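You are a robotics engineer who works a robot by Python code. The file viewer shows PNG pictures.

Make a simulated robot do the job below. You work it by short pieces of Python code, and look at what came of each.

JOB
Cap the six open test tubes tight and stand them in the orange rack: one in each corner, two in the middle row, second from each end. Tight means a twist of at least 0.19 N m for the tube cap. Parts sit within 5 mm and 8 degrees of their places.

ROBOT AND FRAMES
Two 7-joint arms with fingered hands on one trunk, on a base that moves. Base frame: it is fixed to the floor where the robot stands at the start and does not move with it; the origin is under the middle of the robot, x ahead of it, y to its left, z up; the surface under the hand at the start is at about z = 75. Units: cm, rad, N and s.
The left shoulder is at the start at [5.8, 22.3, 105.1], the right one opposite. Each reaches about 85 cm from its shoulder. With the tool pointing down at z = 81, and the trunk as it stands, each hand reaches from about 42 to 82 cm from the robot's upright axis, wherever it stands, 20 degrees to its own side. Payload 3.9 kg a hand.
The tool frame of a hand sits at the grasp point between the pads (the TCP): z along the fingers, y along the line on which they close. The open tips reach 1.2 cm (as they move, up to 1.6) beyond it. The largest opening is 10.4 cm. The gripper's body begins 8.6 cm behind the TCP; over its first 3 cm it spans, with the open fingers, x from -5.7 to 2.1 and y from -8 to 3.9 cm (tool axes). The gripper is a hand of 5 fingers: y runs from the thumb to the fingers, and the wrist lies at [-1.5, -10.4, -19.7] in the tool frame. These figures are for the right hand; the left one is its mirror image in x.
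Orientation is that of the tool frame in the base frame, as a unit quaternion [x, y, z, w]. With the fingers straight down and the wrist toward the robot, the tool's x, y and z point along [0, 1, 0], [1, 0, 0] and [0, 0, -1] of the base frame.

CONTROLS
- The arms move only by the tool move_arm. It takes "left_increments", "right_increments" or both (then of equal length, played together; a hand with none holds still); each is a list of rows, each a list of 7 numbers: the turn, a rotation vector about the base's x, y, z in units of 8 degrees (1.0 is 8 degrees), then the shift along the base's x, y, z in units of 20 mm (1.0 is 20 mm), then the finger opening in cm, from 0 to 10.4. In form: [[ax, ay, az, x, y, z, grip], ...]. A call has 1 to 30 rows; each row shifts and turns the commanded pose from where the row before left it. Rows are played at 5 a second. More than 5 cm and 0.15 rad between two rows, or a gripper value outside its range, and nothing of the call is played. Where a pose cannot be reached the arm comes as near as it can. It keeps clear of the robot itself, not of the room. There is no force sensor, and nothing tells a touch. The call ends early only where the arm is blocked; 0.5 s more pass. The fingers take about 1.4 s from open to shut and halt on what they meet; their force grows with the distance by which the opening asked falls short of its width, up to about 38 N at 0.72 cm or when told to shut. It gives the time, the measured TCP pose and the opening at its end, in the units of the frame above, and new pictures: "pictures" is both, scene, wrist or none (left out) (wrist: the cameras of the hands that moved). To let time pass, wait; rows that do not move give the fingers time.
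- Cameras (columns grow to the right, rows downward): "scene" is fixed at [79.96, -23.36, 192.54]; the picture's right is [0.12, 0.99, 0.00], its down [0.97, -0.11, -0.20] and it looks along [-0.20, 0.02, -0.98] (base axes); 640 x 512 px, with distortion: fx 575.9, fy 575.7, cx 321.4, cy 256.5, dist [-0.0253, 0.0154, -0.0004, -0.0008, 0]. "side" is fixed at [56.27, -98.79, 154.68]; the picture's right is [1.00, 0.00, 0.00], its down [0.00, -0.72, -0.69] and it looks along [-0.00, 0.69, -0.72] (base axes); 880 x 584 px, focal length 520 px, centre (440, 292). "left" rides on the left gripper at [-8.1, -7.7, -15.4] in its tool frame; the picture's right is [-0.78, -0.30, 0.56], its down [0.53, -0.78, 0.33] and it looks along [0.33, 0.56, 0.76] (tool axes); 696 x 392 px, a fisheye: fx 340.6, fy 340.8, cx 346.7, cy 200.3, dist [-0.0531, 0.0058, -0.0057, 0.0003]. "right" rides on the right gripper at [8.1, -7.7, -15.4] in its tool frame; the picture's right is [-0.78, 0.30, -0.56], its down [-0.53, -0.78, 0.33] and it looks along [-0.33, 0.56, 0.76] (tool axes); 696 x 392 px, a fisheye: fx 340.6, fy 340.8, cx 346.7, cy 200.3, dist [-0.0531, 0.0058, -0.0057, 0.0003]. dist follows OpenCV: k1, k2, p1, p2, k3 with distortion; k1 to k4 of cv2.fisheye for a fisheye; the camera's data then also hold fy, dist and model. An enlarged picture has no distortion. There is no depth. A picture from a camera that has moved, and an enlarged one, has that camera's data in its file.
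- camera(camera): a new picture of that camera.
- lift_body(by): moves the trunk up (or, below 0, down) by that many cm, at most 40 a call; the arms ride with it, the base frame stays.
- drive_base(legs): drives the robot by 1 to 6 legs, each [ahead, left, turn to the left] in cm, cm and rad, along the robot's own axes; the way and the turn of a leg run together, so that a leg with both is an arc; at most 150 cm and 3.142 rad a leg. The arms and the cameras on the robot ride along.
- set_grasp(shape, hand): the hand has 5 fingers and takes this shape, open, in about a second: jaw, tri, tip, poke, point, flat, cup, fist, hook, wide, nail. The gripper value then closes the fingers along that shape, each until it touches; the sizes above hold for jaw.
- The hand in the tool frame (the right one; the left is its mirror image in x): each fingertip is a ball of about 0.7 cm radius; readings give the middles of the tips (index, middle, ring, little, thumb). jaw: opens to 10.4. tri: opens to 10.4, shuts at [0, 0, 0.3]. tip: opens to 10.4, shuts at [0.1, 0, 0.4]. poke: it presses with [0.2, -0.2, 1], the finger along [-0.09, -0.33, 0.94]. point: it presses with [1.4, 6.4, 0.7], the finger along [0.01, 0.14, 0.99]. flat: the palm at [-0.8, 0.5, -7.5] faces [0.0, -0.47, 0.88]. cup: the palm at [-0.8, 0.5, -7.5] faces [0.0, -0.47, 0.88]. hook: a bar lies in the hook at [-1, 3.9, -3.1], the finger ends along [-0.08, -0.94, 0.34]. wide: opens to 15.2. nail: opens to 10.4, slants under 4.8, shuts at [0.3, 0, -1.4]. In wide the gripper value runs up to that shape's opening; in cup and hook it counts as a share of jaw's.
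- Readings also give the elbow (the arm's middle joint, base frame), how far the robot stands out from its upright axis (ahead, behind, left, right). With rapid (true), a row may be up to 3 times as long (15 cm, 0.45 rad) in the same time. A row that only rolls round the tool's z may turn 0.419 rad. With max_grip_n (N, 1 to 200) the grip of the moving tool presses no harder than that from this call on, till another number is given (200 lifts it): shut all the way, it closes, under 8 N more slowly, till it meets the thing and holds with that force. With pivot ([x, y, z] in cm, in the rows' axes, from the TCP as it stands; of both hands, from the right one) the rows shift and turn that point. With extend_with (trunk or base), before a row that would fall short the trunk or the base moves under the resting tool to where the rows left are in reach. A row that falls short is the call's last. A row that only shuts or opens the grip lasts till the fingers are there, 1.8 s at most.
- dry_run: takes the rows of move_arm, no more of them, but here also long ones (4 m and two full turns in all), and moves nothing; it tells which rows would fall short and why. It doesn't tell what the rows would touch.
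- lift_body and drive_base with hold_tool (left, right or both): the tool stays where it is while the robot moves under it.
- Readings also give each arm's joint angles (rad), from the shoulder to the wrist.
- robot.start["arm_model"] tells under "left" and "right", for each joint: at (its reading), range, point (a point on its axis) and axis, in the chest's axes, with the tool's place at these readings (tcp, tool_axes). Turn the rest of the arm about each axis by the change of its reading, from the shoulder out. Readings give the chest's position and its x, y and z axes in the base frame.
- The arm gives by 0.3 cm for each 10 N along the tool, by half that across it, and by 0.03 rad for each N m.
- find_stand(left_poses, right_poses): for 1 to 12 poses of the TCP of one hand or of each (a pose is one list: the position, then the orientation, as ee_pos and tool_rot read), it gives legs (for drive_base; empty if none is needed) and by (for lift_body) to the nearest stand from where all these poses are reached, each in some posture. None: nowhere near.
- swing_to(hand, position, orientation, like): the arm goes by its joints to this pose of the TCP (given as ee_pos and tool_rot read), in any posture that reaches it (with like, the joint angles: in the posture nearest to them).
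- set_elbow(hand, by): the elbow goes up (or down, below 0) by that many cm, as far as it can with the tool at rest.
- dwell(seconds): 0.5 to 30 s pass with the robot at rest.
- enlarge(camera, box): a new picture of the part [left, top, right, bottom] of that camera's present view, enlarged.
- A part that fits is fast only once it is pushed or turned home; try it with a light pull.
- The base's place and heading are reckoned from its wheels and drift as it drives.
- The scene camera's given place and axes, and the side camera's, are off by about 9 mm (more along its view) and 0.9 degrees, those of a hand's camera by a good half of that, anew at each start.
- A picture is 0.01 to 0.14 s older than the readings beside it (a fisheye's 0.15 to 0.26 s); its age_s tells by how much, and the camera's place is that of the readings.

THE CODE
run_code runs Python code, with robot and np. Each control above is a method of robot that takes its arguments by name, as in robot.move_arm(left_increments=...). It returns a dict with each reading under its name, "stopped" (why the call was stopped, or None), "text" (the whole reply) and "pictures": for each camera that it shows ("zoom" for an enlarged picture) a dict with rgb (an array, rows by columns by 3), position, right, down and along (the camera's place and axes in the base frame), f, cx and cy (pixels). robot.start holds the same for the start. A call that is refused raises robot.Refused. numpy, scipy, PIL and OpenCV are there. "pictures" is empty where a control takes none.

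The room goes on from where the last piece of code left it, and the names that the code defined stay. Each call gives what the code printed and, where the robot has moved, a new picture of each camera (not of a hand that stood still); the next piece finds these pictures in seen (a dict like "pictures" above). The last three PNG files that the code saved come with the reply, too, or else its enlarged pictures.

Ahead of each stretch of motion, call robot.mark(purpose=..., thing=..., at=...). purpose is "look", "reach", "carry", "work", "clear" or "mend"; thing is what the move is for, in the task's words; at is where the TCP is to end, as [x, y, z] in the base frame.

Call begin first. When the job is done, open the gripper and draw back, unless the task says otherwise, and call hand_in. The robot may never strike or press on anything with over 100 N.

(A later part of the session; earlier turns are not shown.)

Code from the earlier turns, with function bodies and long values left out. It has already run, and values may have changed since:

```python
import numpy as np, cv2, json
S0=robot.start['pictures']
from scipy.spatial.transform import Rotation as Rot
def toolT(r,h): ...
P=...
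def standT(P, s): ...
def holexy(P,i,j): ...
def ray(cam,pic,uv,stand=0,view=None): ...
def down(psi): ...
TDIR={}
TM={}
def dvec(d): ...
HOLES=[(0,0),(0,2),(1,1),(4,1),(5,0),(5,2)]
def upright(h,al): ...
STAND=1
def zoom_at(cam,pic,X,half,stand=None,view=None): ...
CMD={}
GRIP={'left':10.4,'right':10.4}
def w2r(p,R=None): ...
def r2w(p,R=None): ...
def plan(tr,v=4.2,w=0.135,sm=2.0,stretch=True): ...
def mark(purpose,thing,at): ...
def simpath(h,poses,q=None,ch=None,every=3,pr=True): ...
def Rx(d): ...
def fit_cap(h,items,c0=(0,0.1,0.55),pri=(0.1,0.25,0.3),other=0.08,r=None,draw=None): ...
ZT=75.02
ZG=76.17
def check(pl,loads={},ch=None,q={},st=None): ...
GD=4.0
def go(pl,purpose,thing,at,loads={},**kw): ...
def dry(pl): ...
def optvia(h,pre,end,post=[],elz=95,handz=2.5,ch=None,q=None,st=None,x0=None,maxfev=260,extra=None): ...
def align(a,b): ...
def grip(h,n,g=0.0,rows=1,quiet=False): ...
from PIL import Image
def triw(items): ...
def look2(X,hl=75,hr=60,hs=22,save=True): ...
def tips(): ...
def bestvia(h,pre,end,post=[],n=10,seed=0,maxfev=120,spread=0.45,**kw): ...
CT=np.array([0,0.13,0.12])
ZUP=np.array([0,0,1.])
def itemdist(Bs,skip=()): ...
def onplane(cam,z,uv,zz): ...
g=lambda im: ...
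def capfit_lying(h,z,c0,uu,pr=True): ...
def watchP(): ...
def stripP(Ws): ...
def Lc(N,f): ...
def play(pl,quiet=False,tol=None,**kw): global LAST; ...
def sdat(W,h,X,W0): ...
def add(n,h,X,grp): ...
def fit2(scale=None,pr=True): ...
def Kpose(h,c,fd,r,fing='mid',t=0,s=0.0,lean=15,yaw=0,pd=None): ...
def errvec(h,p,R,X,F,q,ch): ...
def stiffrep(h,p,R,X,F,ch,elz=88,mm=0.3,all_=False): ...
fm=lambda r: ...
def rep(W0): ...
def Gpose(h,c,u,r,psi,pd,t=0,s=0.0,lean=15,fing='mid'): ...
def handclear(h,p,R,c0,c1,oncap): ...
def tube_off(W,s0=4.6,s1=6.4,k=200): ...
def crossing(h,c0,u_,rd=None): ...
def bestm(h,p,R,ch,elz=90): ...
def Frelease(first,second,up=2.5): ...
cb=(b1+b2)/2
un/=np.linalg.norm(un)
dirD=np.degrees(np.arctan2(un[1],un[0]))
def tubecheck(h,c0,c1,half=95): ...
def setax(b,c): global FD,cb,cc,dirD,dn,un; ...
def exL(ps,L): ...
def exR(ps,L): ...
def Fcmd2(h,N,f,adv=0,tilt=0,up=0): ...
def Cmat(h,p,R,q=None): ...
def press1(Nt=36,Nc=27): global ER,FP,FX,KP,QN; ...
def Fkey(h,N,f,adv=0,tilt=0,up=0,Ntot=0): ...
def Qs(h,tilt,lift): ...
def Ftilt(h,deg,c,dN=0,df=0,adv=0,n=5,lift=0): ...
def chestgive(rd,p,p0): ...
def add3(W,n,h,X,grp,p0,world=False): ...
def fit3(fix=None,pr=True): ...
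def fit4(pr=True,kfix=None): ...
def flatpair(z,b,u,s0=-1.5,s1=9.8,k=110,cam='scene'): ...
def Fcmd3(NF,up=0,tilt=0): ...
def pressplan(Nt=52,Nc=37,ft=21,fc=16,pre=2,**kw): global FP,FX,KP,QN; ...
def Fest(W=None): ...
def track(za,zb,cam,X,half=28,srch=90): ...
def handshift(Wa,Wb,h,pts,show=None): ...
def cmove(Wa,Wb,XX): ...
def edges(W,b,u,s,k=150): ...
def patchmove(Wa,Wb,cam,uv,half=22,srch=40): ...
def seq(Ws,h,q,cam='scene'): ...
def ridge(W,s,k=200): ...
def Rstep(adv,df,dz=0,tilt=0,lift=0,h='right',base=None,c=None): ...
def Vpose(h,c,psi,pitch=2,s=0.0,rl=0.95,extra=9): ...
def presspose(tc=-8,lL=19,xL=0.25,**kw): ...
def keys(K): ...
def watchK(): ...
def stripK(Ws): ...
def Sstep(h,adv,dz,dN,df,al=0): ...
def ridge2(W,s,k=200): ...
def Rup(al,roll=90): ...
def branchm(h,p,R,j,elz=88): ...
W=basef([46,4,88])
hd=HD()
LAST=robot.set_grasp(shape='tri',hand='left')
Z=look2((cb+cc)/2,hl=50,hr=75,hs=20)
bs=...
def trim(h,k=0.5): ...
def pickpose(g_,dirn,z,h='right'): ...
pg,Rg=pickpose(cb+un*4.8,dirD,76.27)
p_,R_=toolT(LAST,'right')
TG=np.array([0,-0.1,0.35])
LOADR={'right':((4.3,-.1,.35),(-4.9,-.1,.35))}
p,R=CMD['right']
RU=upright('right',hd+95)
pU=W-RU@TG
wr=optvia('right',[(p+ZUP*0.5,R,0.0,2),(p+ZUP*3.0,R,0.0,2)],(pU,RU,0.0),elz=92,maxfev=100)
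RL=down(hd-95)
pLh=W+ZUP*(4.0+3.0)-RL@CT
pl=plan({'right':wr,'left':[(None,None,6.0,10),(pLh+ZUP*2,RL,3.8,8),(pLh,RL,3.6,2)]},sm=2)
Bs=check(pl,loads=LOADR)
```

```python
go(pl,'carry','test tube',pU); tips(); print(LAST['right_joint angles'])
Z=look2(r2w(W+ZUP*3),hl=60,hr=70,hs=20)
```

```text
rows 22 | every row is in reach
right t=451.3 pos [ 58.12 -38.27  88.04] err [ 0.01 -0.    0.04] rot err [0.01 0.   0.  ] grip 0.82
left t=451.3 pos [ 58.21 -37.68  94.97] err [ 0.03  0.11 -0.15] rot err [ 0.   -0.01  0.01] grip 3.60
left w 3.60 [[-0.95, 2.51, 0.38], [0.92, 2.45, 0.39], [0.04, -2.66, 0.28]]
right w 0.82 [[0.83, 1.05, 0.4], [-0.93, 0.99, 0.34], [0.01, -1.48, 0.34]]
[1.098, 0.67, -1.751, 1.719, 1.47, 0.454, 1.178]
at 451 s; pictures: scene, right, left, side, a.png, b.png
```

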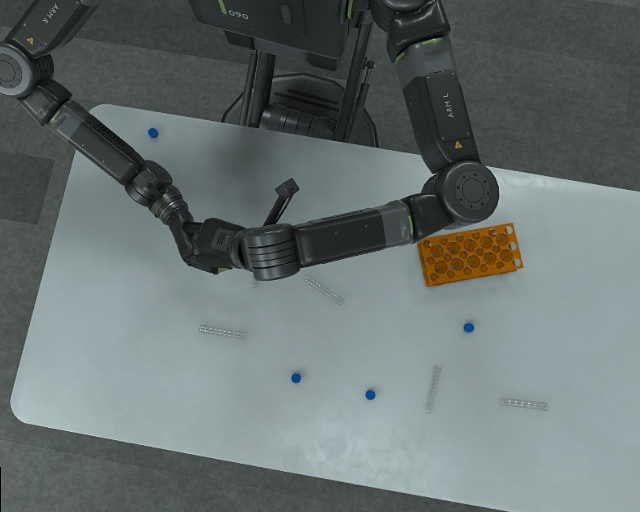

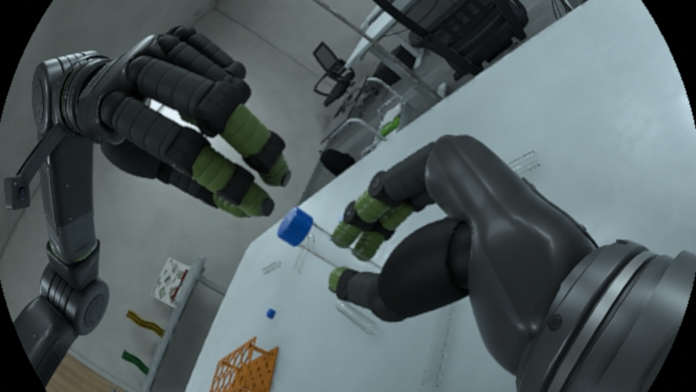

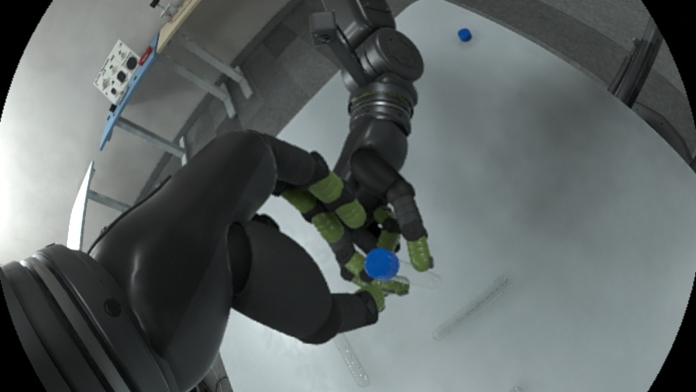

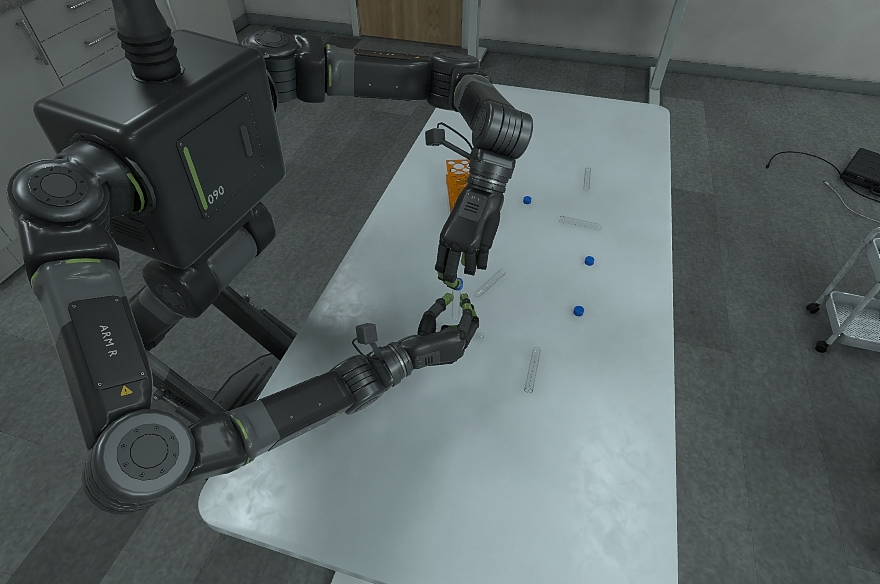

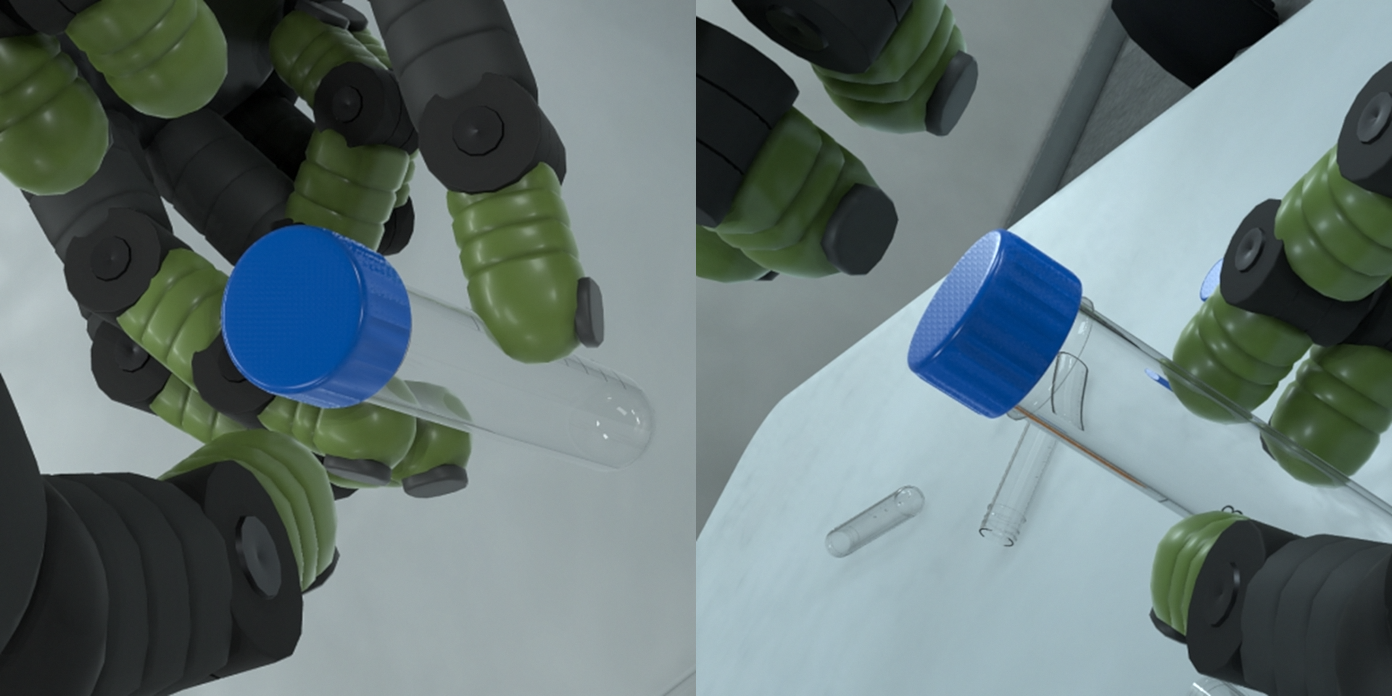

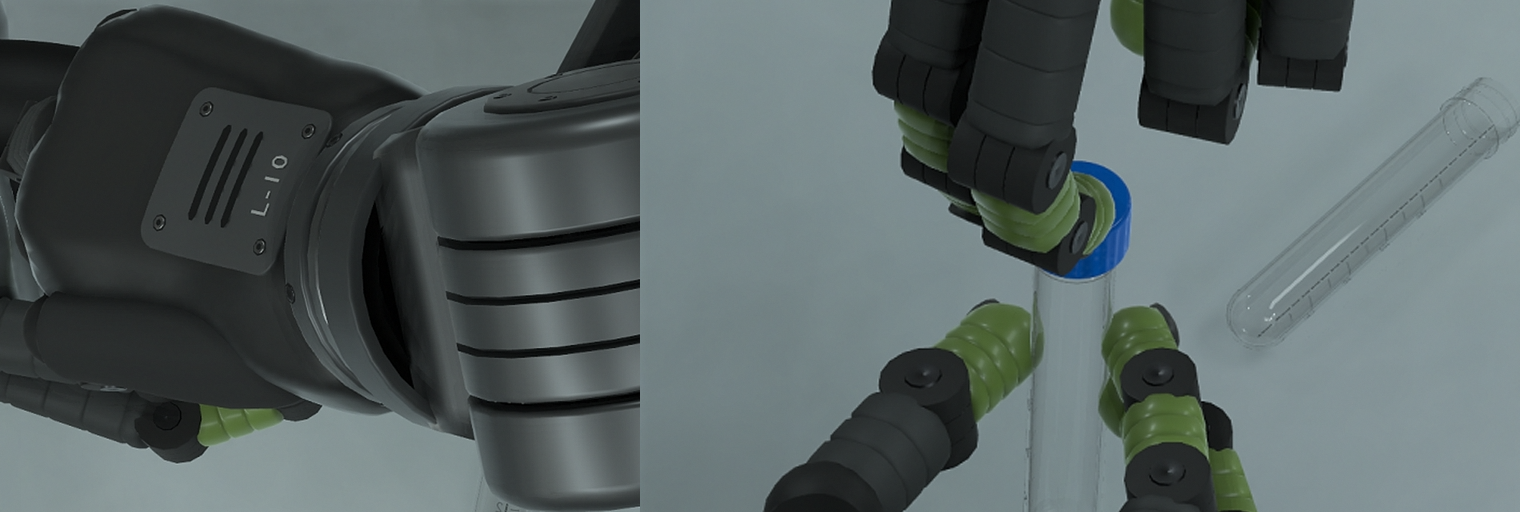

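```python
pl_,Rl_=r2w(*toolT(LAST,'left')); pr_,Rr_=r2w(*toolT(LAST,'right'))
C=triw([('left',Z['left'],(316,317)),('right',Z['right'],(995-696,322))]); c0=Rl_.T@(C-pl_); print(c0)
c,a,ims=fit_cap('left',[('left',Z['left']),('right',Z['right'])],c0=c0,pri=(.3,.3,.3),other=0.12); Image.fromarray(np.hstack(ims)).save('a.png')
def tail_from(cam,z,uv,C,L_=8.8):
    o,d=ray(cam,z,uv,STAND); b=(o-C)@d; disc=b*b-((o-C)@(o-C)-L_*L_); return min([o+d*(-b+s*np.sqrt(disc)) for s in(1,-1)],key=lambda X:X[2])
C=pl_+Rl_@c; B=tail_from('left',Z['left'],(605,412),C); ax=(C-B)/8.8; print('cap',C,'tail',B,'lean deg',np.degrees(ax[:2]),'cap fit lean',np.degrees((Rl_@a)[:2]),'in right tool',Rr_.T@(C-pr_),Rr_.T@(C-ax*4-pr_))
```

```text
tri [ 58.19 -37.68  91.77] resid [0.03, 0.03]
[-0.2   0.15  3.19]
cap centre [-0.37  0.1   2.98] +- [0.03 0.03 0.07] tilt deg (x,y) [ 4.9 -0.2] +- [0.4 0.3] shifts [ 0.   -0.    0.31  0.02] cost 288.5
cap [ 58.06 -37.57  91.99] tail [ 57.98 -37.45  83.19] lean deg [ 0.53 -0.75] cap fit lean [ 4.1  -2.15] in right tool [ 3.94 -0.47  0.58] [-0.06 -0.5   0.61]
at 451 s; pictures: a.png
```

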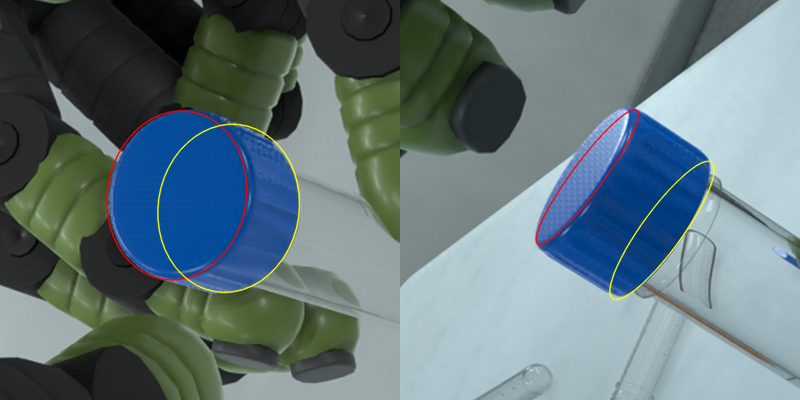

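```python
cm=np.array([-0.24,0.13,3.12]); p,R=CMD['left']; q=p+R@(cm-CT)
pl=plan({'left':[(q+ZUP*1.2,R,3.4,2),(q,R,3.0,2)]},sm=1.2); mark('reach','tube cap',q); play(pl)
z=zoom_at('left',robot.camera(camera='left')['pictures']['left'],r2w(toolT(LAST,'left')[0]),45); zr=zoom_at('right',robot.camera(camera='right')['pictures']['right'],r2w(toolT(LAST,'left')[0]),55)
c,a,ims=fit_cap('left',[('left',z)],c0=CT,pri=(.3,.3,.1)); Image.fromarray(np.hstack([g(z['rgb']),g(zr['rgb'])])).save('a.png'); tips()
```

```text
left t=452.7 pos [ 57.83 -37.58  92.1 ] err [-0.14  0.1  -0.02] rot err [ 0.   -0.01  0.01] grip 3.08
cap centre [0.01 0.12 0.32] +- [0.01 0.01 0.02] tilt deg (x,y) [0.9 2.2] +- [0.6 0.6] shifts [0. 0.] cost 10.7
left w 3.08 [[-0.91, 2.16, 0.42], [0.87, 2.22, 0.38], [-0.04, -2.37, 0.29]]
right w 0.79 [[0.91, 0.97, 0.46], [-0.88, 1.14, 0.41], [0.01, -1.48, 0.34]]
at 453 s; pictures: scene, left, side, a.png
```

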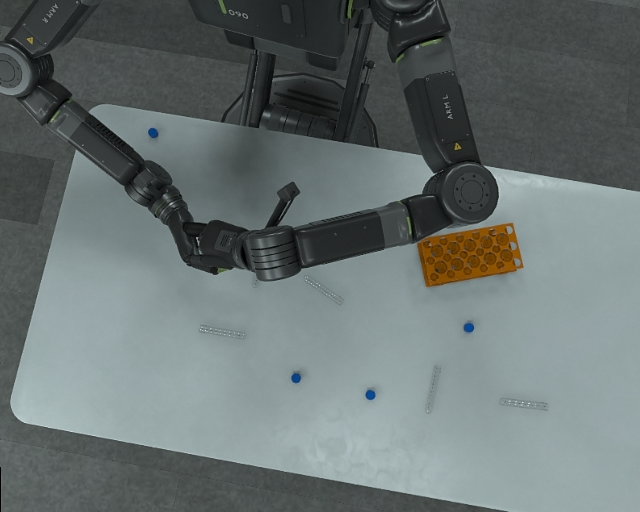

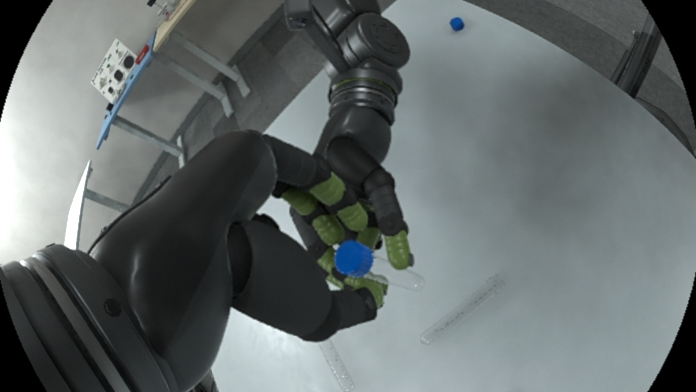

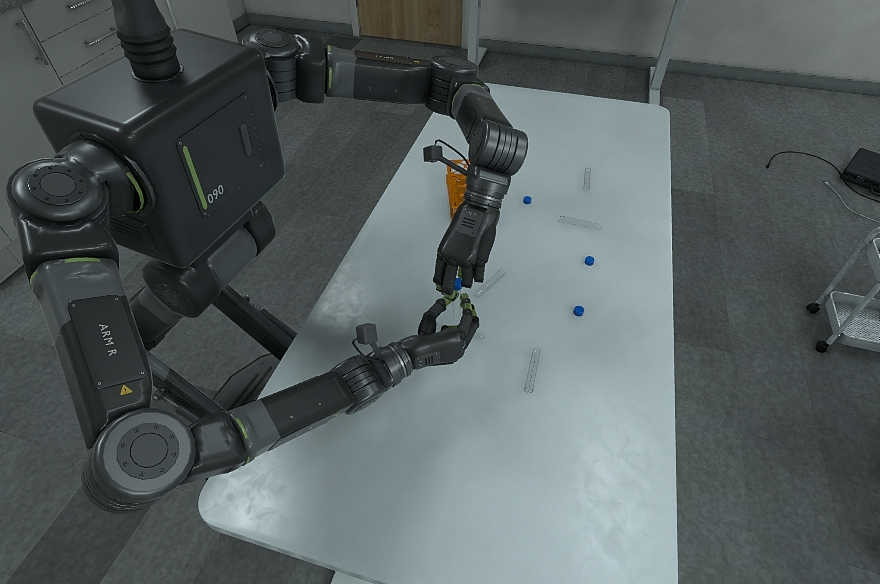

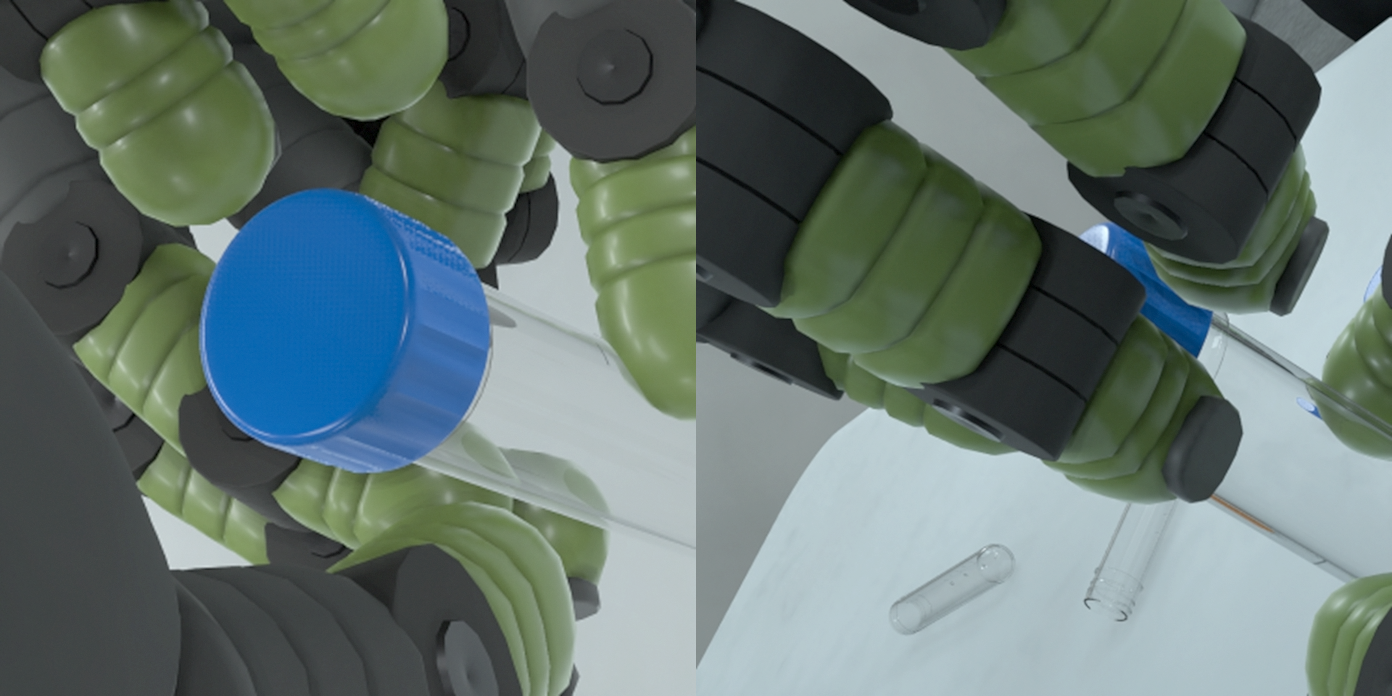

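```python
p,R=CMD['left']; q=p+R@[0,0,0.1]; mark('reach','tube cap',q); play({'left':[(p,R,GRIP['left']),(q,R,2.6),(q,R,0.0)]},max_grip_n=10); tips(); assert LAST['left_grip_width']>1.0
HN=dict(zip('abcdef',HOLES)); LOADL={'left':(CT,CT+[0,0,8.8])}
def holepose(k,psi,z):
    R=down(psi); return w2r(np.r_[holexy(P,*HN[k]),z])-R@[0,0.13,0],R
pH,RH=holepose('b',-95,91.0)
gA=TM['A']-GD*dvec(TDIR['A']); pg,Rg=pickpose(gA,TDIR['A'],ZG); p,R=CMD['right']; pl_,Rl_=CMD['left']
wr=optvia('right',[(p,R,4.5,2),(p-R[:,2]*4.5,R,5.0,2)],(pg+ZUP*3.0,Rg,3.8),elz=92,maxfev=100)
pl=plan({'right':wr,'left':[(None,None,0.0,3),(pl_+[0.3,3,1.0],Rl_,0.0,2),(pH+ZUP*2+[0,-5,0],RH,0.0),(pH,RH,0.0,3)]},sm=2,stretch=False); Bs=check(pl,loads=LOADL); itemdist(Bs); d=dry(pl)
```

```text
left t=454.6 pos [ 58.06 -37.73  91.97] err [ 0.09 -0.05 -0.05] rot err [ 0.   -0.01  0.01] grip 1.30
left w 1.30 [[-0.98, 1.18, 0.45], [0.89, 1.28, 0.36], [0.01, -1.52, 0.36]]
right w 0.92 [[0.84, 1.04, 0.45], [-0.88, 1.14, 0.41], [0.01, -1.48, 0.34]]
right via [-0.14 -0.15  0.06  0.07  0.1   0.36] cost 2.27
left: arm-table 25.9 hand-table 6.1 rack 1.2(row 18) joint margin 0.67(j4) maxdq 0.12 ikerr 0.000 end q [ 1.18  1.52 -1.19  1.65  2.16 -1.25 -1.27] elbow [ 41.  24. 113.]
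right: arm-table 6.9 hand-table 3.0 rack 27.9(row 24) joint margin 0.09(j3) maxdq 0.15 ikerr 0.000 end q [ 1.86  0.01 -2.47  1.41  0.04  0.41  1.58] elbow [ 38. -57. 120.]
left-right clearance [-0.8 -0.8 -0.8 -0.1  0.6  2.4  6.   9.3 12.1 15.2 18.5 21.9 25.5 29.  31.3 32.3 32.9 32.6 31.6 30.7 29.7 28.9 28.2 27.8 27.7]
left to loose parts 6.1 (row 4)
right to loose parts 2.3 (row 24)
rows 24 | every row is in reach
at 455 s; pictures: scene, left, side
```

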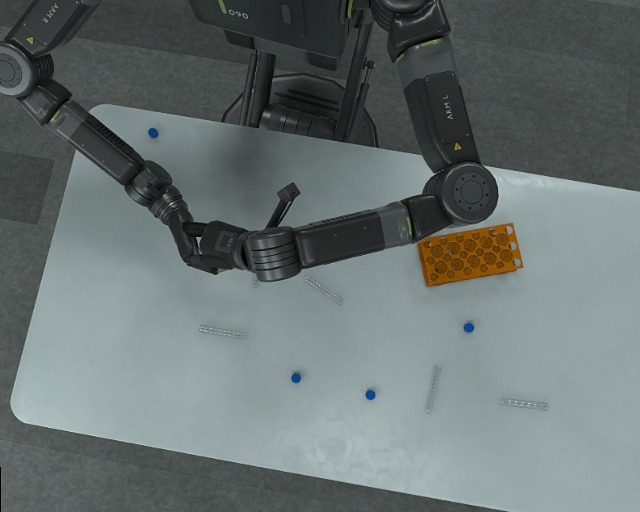

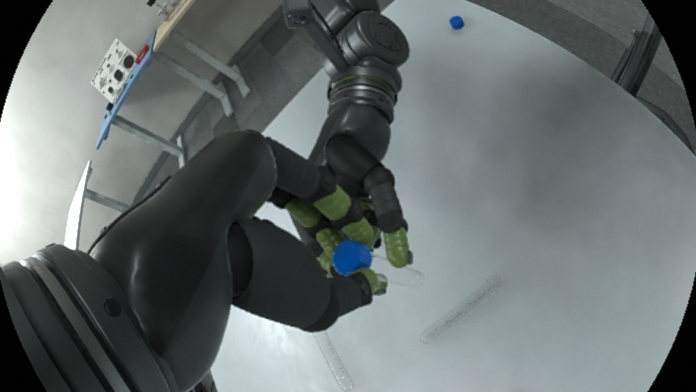

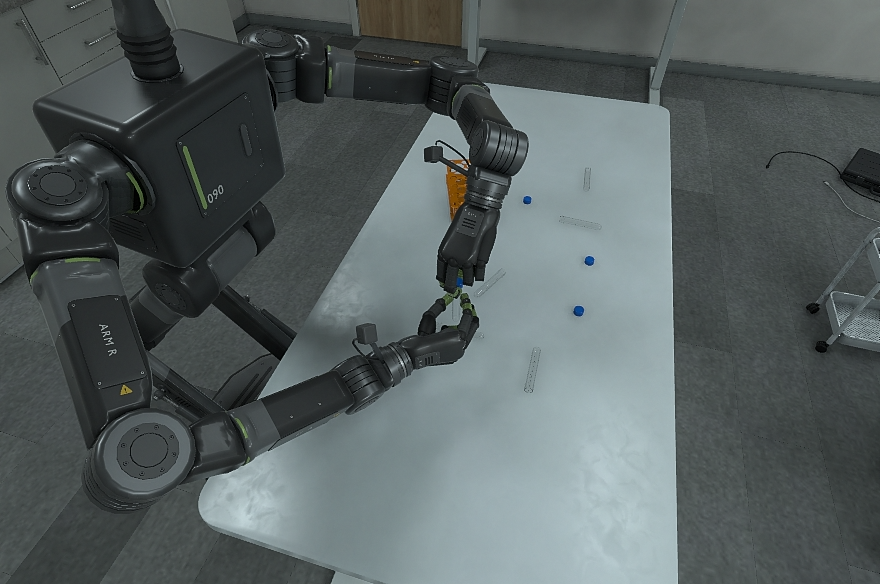

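```python
def exN(ps,L): return 6*max(0,L[-1][0][5]+0.3)+0.1*max(0,L[-1][1][2]-108)
wr=bestvia('right',[(p,R,4.5,2),(p-R[:,2]*4.5,R,5.0,2)],(pg+ZUP*3.0,Rg,3.8),n=14,elz=92,extra=exN)
pl=plan({'right':wr,'left':[(None,None,0.0,3),(pl_+[0.3,3,1.0],Rl_,0.0,2),(pH+ZUP*2+[0,-5,0],RH,0.0),(pH,RH,0.0,3)]},sm=2,stretch=False); Bs=check(pl,loads=LOADL); itemdist(Bs); d=dry(pl); L=simpath('right',pl['right'],every=2)
```

```text
[4.3, 7.8, 7.9, 7.9, 7.9, 8.0, 8.1, 8.1, 8.1, 8.1, 8.1, 8.2, 8.3, 18.8]
right via [-0.2   0.14 -0.33 -0.49 -0.33 -0.28] cost 1.84
left: arm-table 25.9 hand-table 6.1 rack 1.2(row 18) joint margin 0.67(j4) maxdq 0.12 ikerr 0.000 end q [ 1.18  1.52 -1.19  1.65  2.16 -1.25 -1.27] elbow [ 41.  24. 113.]
right: arm-table 7.0 hand-table 3.0 rack 27.9(row 25) joint margin 0.61(j4) maxdq 0.24 ikerr 0.000 end q [ 1.32  0.28 -1.6   1.41  1.71 -0.86 -0.72] elbow [ 34. -64. 104.]
left-right clearance [-0.8 -0.8 -0.8 -0.1  0.6  2.4  6.   9.4 12.4 15.5 18.7 22.1 25.6 29.  31.1 31.9 32.4 32.3 31.6 30.8 30.2 29.6 28.9 28.2 27.8 27.7]
left to loose parts 6.1 (row 4)
right to loose parts 2.3 (row 25)
rows 25 | every row is in reach
right 0 [ 1.1   0.67 -1.76  1.71  1.45  0.46  1.2 ] el [ 22. -72. 100.] err 0.000 dq 0.02
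right 2 [ 1.1   0.67 -1.76  1.71  1.45  0.46  1.2 ] el [ 22. -72. 100.] err 0.000 dq 0.00
right 4 [ 1.1   0.68 -1.77  1.71  1.44  0.47  1.22] el [ 22. -72. 100.] err 0.000 dq 0.01
right 6 [ 1.15  0.75 -1.82  1.71  1.32  0.5   1.35] el [ 21. -74. 102.] err 0.000 dq 0.07
right 8 [ 1.19  0.76 -1.84  1.72  1.26  0.43  1.23] el [ 21. -74. 103.] err 0.000 dq 0.09
right 10 [ 1.2   0.76 -1.8   1.75  1.26  0.28  0.98] el [ 21. -74. 103.] err 0.000 dq 0.14
right 12 [ 1.01  0.76 -1.51  1.79  1.32 -0.01  0.57] el [ 19. -73.  99.] err 0.000 dq 0.24
right 14 [ 0.81  0.69 -1.24  1.85  0.96 -0.3   0.56] el [ 18. -71.  95.] err 0.000 dq 0.17
right 16 [ 0.78  0.64 -1.2   1.9   0.7  -0.48  0.54] el [ 18. -70.  94.] err 0.000 dq 0.12
right 18 [ 0.91  0.6  -1.32  1.88  0.73 -0.54  0.39] el [ 21. -70.  96.] err 0.000 dq 0.10
right 20 [ 1.18  0.53 -1.55  1.74  1.18 -0.51  0.  ] el [ 27. -70. 101.] err 0.000 dq 0.24
right 22 [ 1.28  0.42 -1.61  1.59  1.55 -0.65 -0.43] el [ 30. -68. 103.] err 0.000 dq 0.20
right 24 [ 1.32  0.3  -1.6   1.43  1.7  -0.84 -0.69] el [ 33. -65. 104.] err 0.000 dq 0.10
right 25 [ 1.32  0.28 -1.6   1.41  1.71 -0.86 -0.72] el [ 34. -64. 104.] err 0.000 dq 0.03
at 455 s; pictures: scene, side
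```

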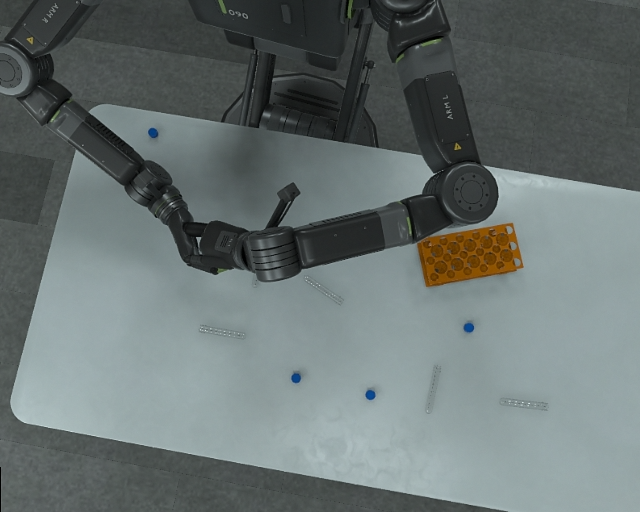

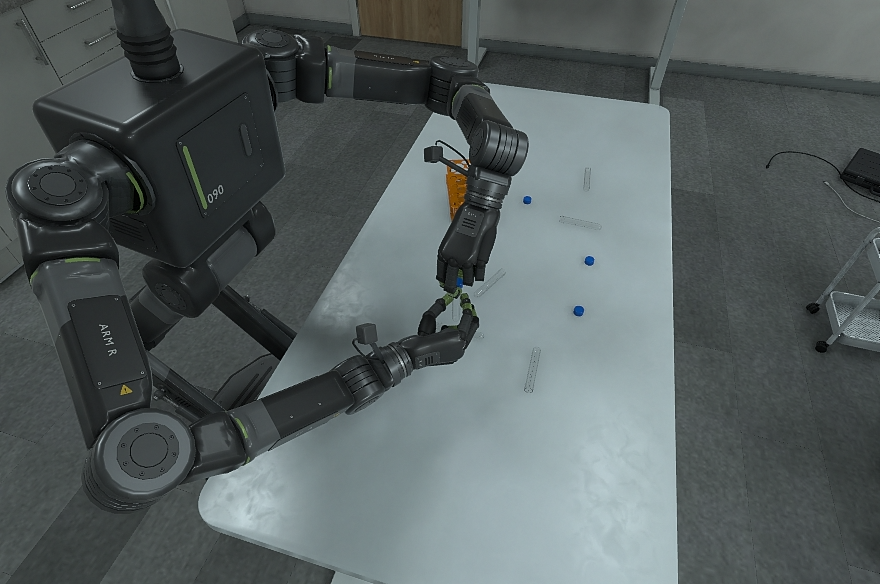

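```python
pl=plan({'right':wr,'left':[(None,None,0.0,4.5),(pl_+[0.3,3,1.0],Rl_,0.0,2),(pH+ZUP*2+[0,-5,0],RH,0.0,10),(pH,RH,0.0,3)]},sm=2,stretch=False)
go(pl,'carry','test tube',pH); tips(); print(LAST['right_joint angles'])
Hb=np.r_[holexy(P,*HN['b']),79.9]
Z=look2(Hb+ZUP*4,hl=70,hr=40,hs=22)
```

```text
rows 25 | every row is in reach
right t=461.9 pos [ 57.99 -34.34  79.1 ] err [-0.03  0.16 -0.07] rot err [ 0.    0.01 -0.  ] grip 3.80
left t=461.9 pos [65.84  0.52 90.92] err [-0.07 -0.04 -0.08] rot err [ 0.01 -0.   -0.  ] grip 1.36
left w 1.36 [[-0.95, 1.08, 0.43], [0.92, 1.38, 0.41], [0.01, -1.52, 0.36]]
right w 3.80 [[0.94, 2.58, 0.39], [-0.78, 2.54, 0.38], [0.01, -2.7, 0.33]]
[1.311, 0.281, -1.578, 1.412, 1.7, -0.878, -0.71]
Traceback (most recent call last):
  File "code324", line 4, in <module>
    Z=look2(Hb+ZUP*4,hl=70,hr=40,hs=22)
  File "code91", line 11, in look2
    Image.fromarray(np.hstack([o['left']['rgb'],o['right']['rgb']])).save('a.png'); Image.fromarray(np.hstack([o['scene']['rgb'],o['side']['rgb'][36:548]])).save('b.png')
                                                ~~~~~~~~~~^^^^^^^
TypeError: 'NoneType' object is not subscriptable
at 462 s; pictures: scene, right, left, side, 1357_zoom.png, 1359_zoom.png, 1360_zoom.png
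```

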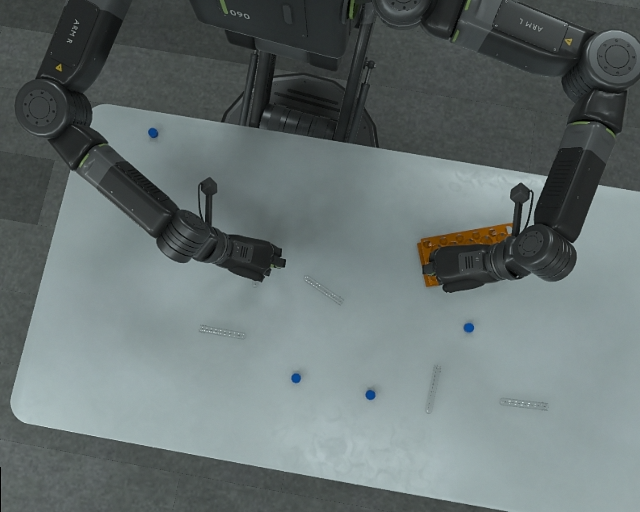

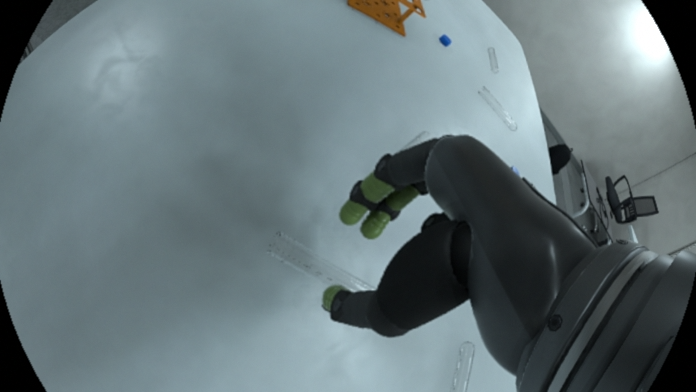

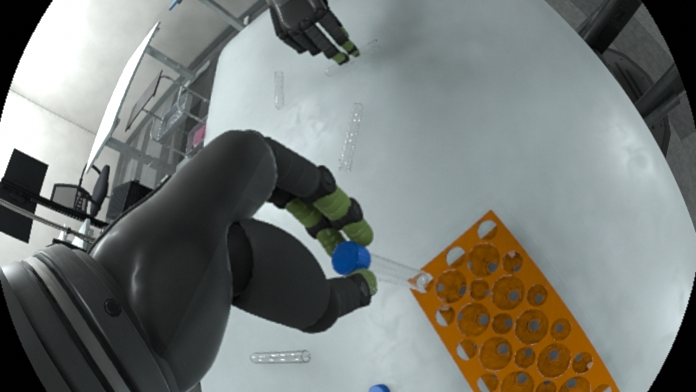

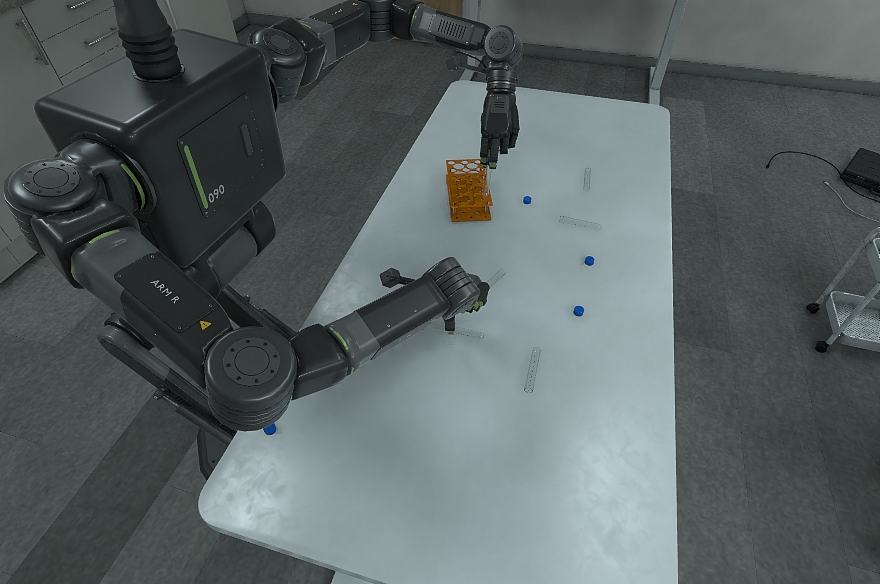

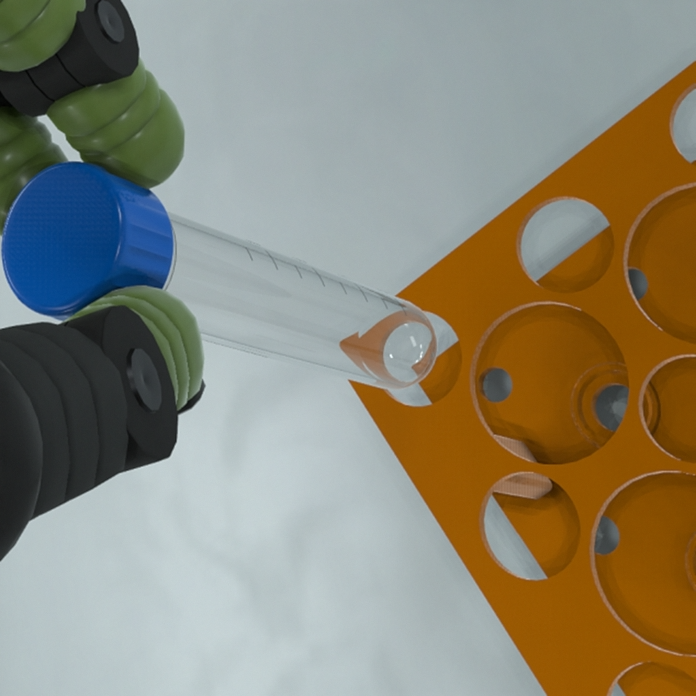

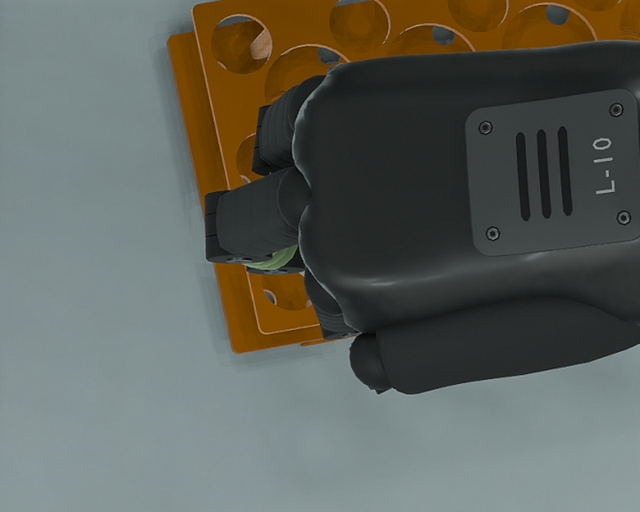

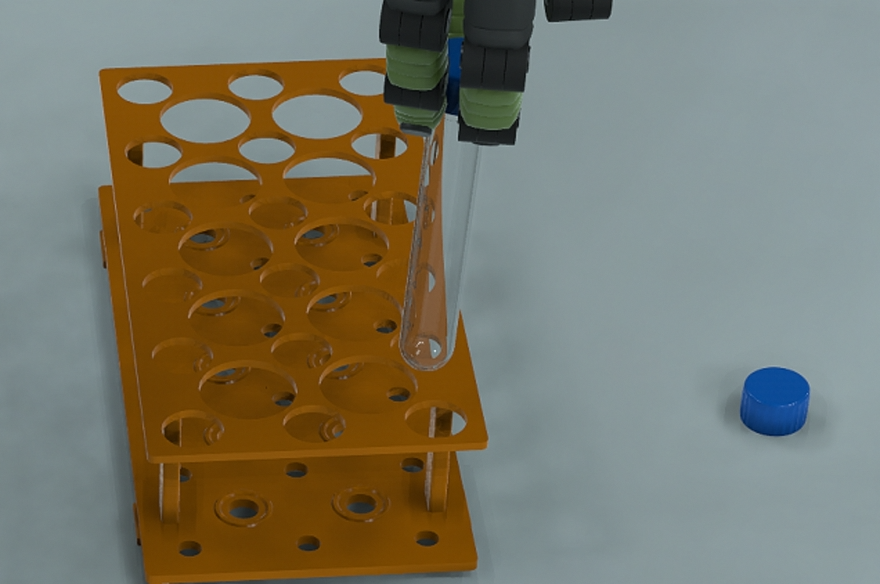

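```python
def look2(X,hl=75,hr=60,hs=22,save=True):
    o={}
    for cam,h in(('left',hl),('right',hr)): o[cam]=zoom_at(cam,robot.camera(camera=cam)['pictures'][cam],X,h)
    o['scene']=zoom_at('scene',S0['scene'],X,hs*1.6); o['side']=zoom_at('side',S0['side'],X,hs*1.6)
    if save:
        Image.fromarray(np.hstack([o[k]['rgb'] for k in('left','right') if o[k] is not None])).save('a.png'); Image.fromarray(np.hstack([o['scene']['rgb'],o['side']['rgb'][36:548]])).save('b.png')
    return o
Z=look2(Hb+ZUP*4,hl=70,hr=40,hs=22,save=False)
B=triw([('left',Z['left'],(395,347)),('side',Z['side'],(427,345))]); H_=triw([('left',Z['left'],(421,358)),('side',Z['side'],(436,419))]); print(Hb,onplane('left',Z['left'],(421,358),79.9),onplane('side',Z['side'],(436,419),79.9))
pl_,Rl_=r2w(*toolT(LAST,'left')); z=zoom_at('left',robot.camera(camera='left')['pictures']['left'],pl_,45); c,a,ims=fit_cap('left',[('left',z)],c0=CT,pri=(.2,.2,.1)); C=pl_+Rl_@c
B2=tail_from('left',Z['left'],(395,347),C); print('C',C,'B',B,B2,'lean',np.degrees((C-B)[:2]/8.8),np.degrees((C-B2)[:2]/8.8),'len',np.linalg.norm(C-B),'tail-hole',B-H_)
Image.fromarray(ims[0]).save('a.png')
```

```text
tri [65.65  0.98 81.98] resid [0.04, 0.04]
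tri [66.    0.65 79.67] resid [0.01, 0.01]
[65.95  0.49 79.9 ] [65.95  0.72 79.9 ] [65.95  0.35 79.9 ]
cap centre [0.09 0.11 0.17] +- [0.01 0.01 0.03] tilt deg (x,y) [0.5 0.1] +- [0.6 0.6] shifts [-0.  0.] cost 26.3
C [65.98  0.46 90.75] B [65.65  0.98 81.98] [65.69  0.97 81.97] lean [ 2.19 -3.37] [ 1.92 -3.35] len 8.796484737773197 tail-hole [-0.35  0.32  2.31]
at 462 s; pictures: a.png
```

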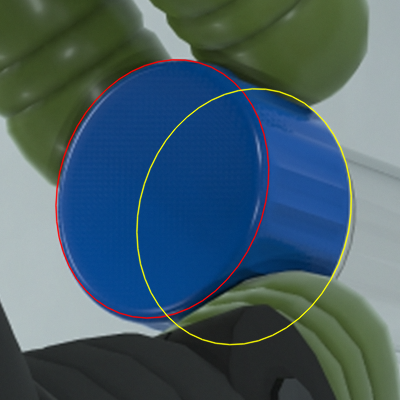

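```python
def insertplan(C,B,H_,zend=76.42):
    p,R=CMD['left']; Q=align((C-B)/np.linalg.norm(C-B),ZUP); Br=w2r(B); t=np.r_[w2r(H_)[:2],0]; R2=Q@R; off=Q@(p-Br)
    return plan({'left':[(t+ZUP*81.2+off,R2,0.0,2.5),(t+ZUP*79.7+off,R2,0.0,2),(t+ZUP*77.0+off,R2,0.0,3),(t+ZUP*zend+off,R2,0.0,2)]},sm=1.5)
pl=insertplan(C,B,H_); go(pl,'carry','test tube',pl['left'][-1][0]); tips()
Z=look2(Hb+ZUP*0.5,hl=70,hr=40,hs=18)
```

```text
rows 11 | every row is in reach
left t=464.6 pos [65.91  0.8  85.57] err [0.   0.03 0.12] rot err [0.01 0.   0.  ] grip 1.32
left w 1.32 [[-0.77, 1.22, 0.41], [0.9, 1.29, 0.38], [-0.07, -1.49, 0.28]]
right w 3.80 [[0.94, 2.58, 0.39], [-0.78, 2.54, 0.38], [0.01, -2.7, 0.33]]
at 465 s; pictures: scene, left, side, a.png, b.png
```

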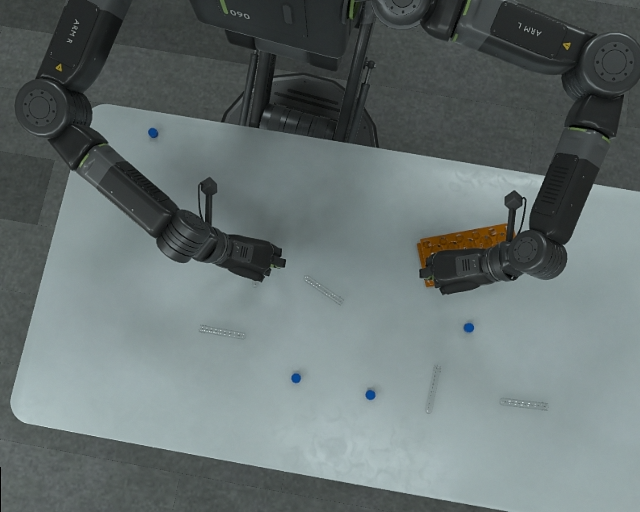

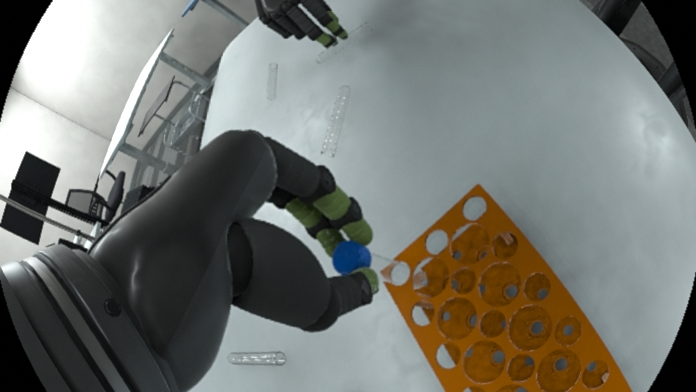

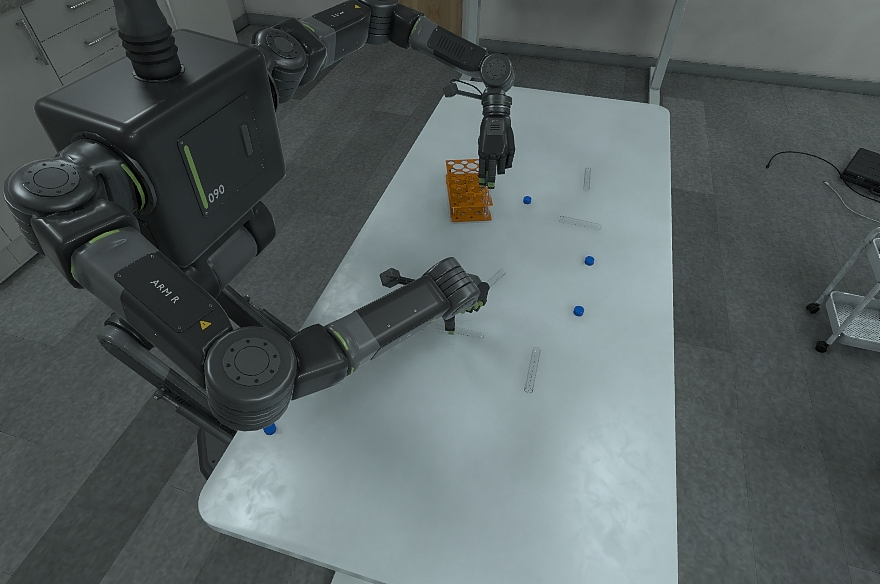

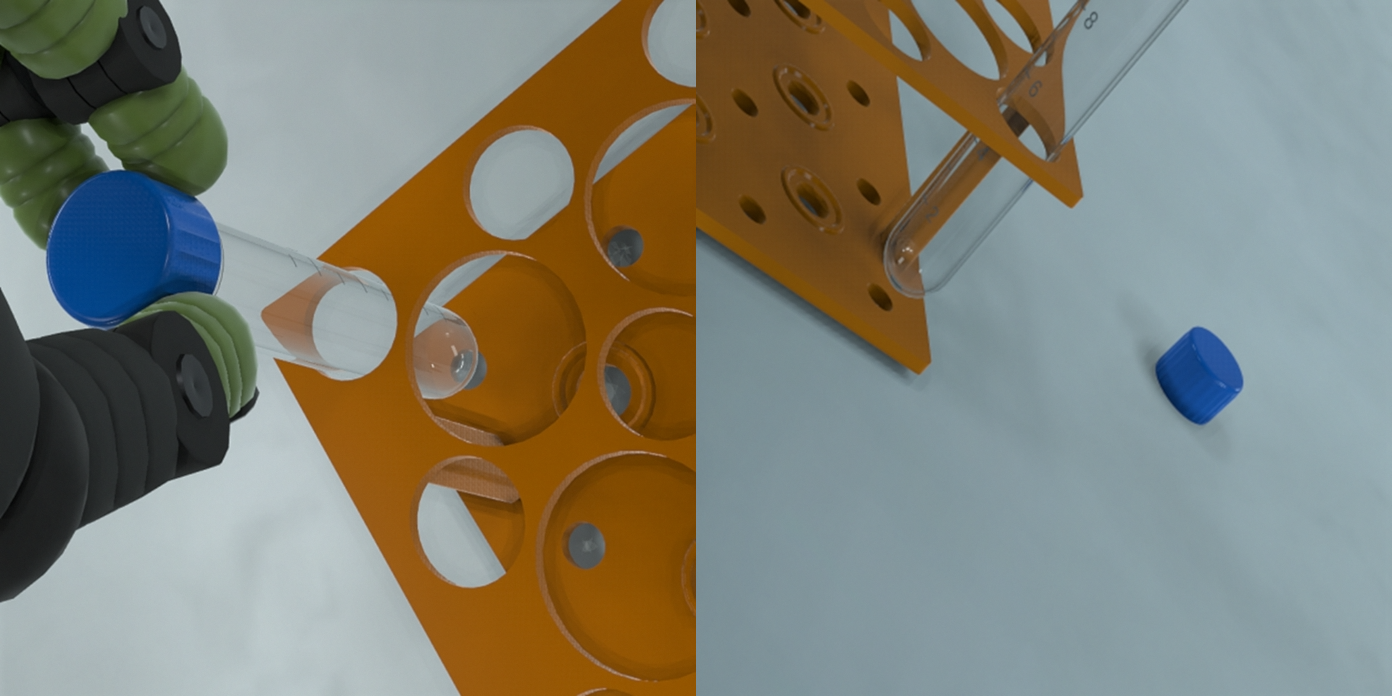

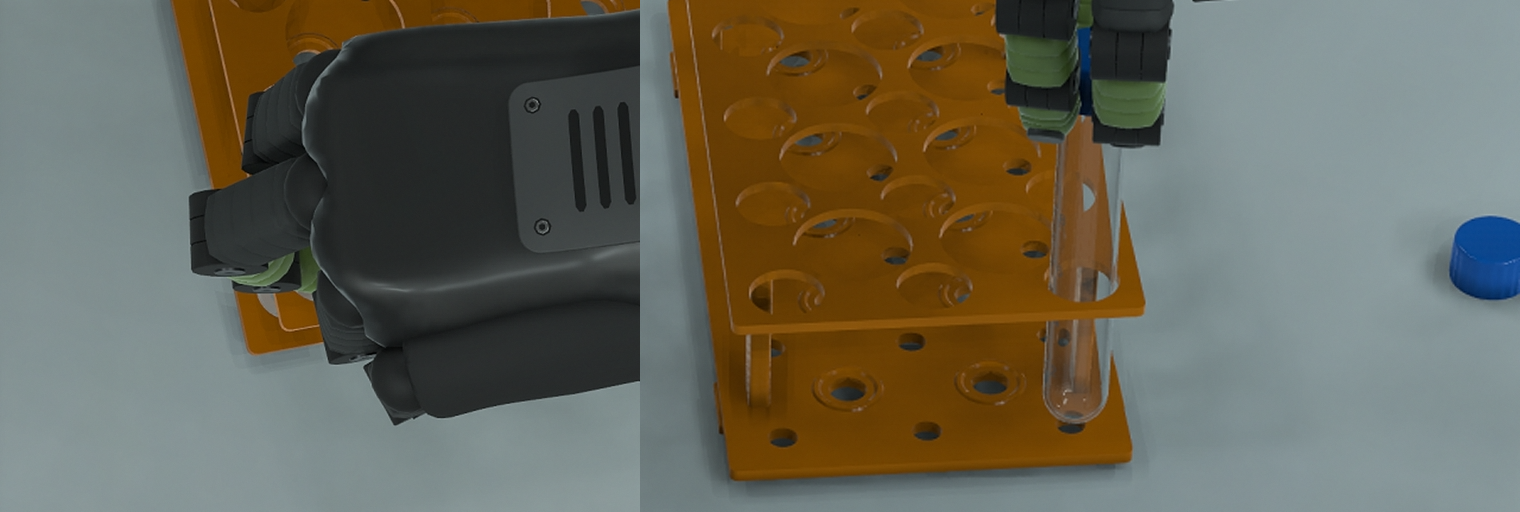

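```python
B=triw([('left',Z['left'],(433,353)),('side',Z['side'],(1075-640,390+36)),('right',Z['right'],(919-696,262))]); S_=triw([('left',Z['left'],(468,369)),('side',Z['side'],(1072-640,426+36)),('right',Z['right'],(880-696,297))]); print(B-S_)
dz=(B-S_)[2]-0.70; p,R=CMD['left']; q=p-ZUP*dz; print(dz)
mark('carry','test tube',q); play({'left':[(p,R,0.0),(p-ZUP*dz*0.7,R,0.0),(q,R,0.0)]})
Z=look2(Hb-ZUP*1.5,hl=70,hr=30,hs=14)
```

```text
tri [66.05  0.33 76.71] resid [0.12, 0.03, 0.14]
tri [66.01  0.46 75.58] resid [0.12, 0.06, 0.13]
[ 0.04 -0.13  1.13]
0.426328224921636
left t=465.3 pos [65.72  0.72 85.04] err [-0.19 -0.05  0.01] rot err [0.01 0.   0.  ] grip 1.32
at 465 s; pictures: scene, left, side, a.png, b.png
```

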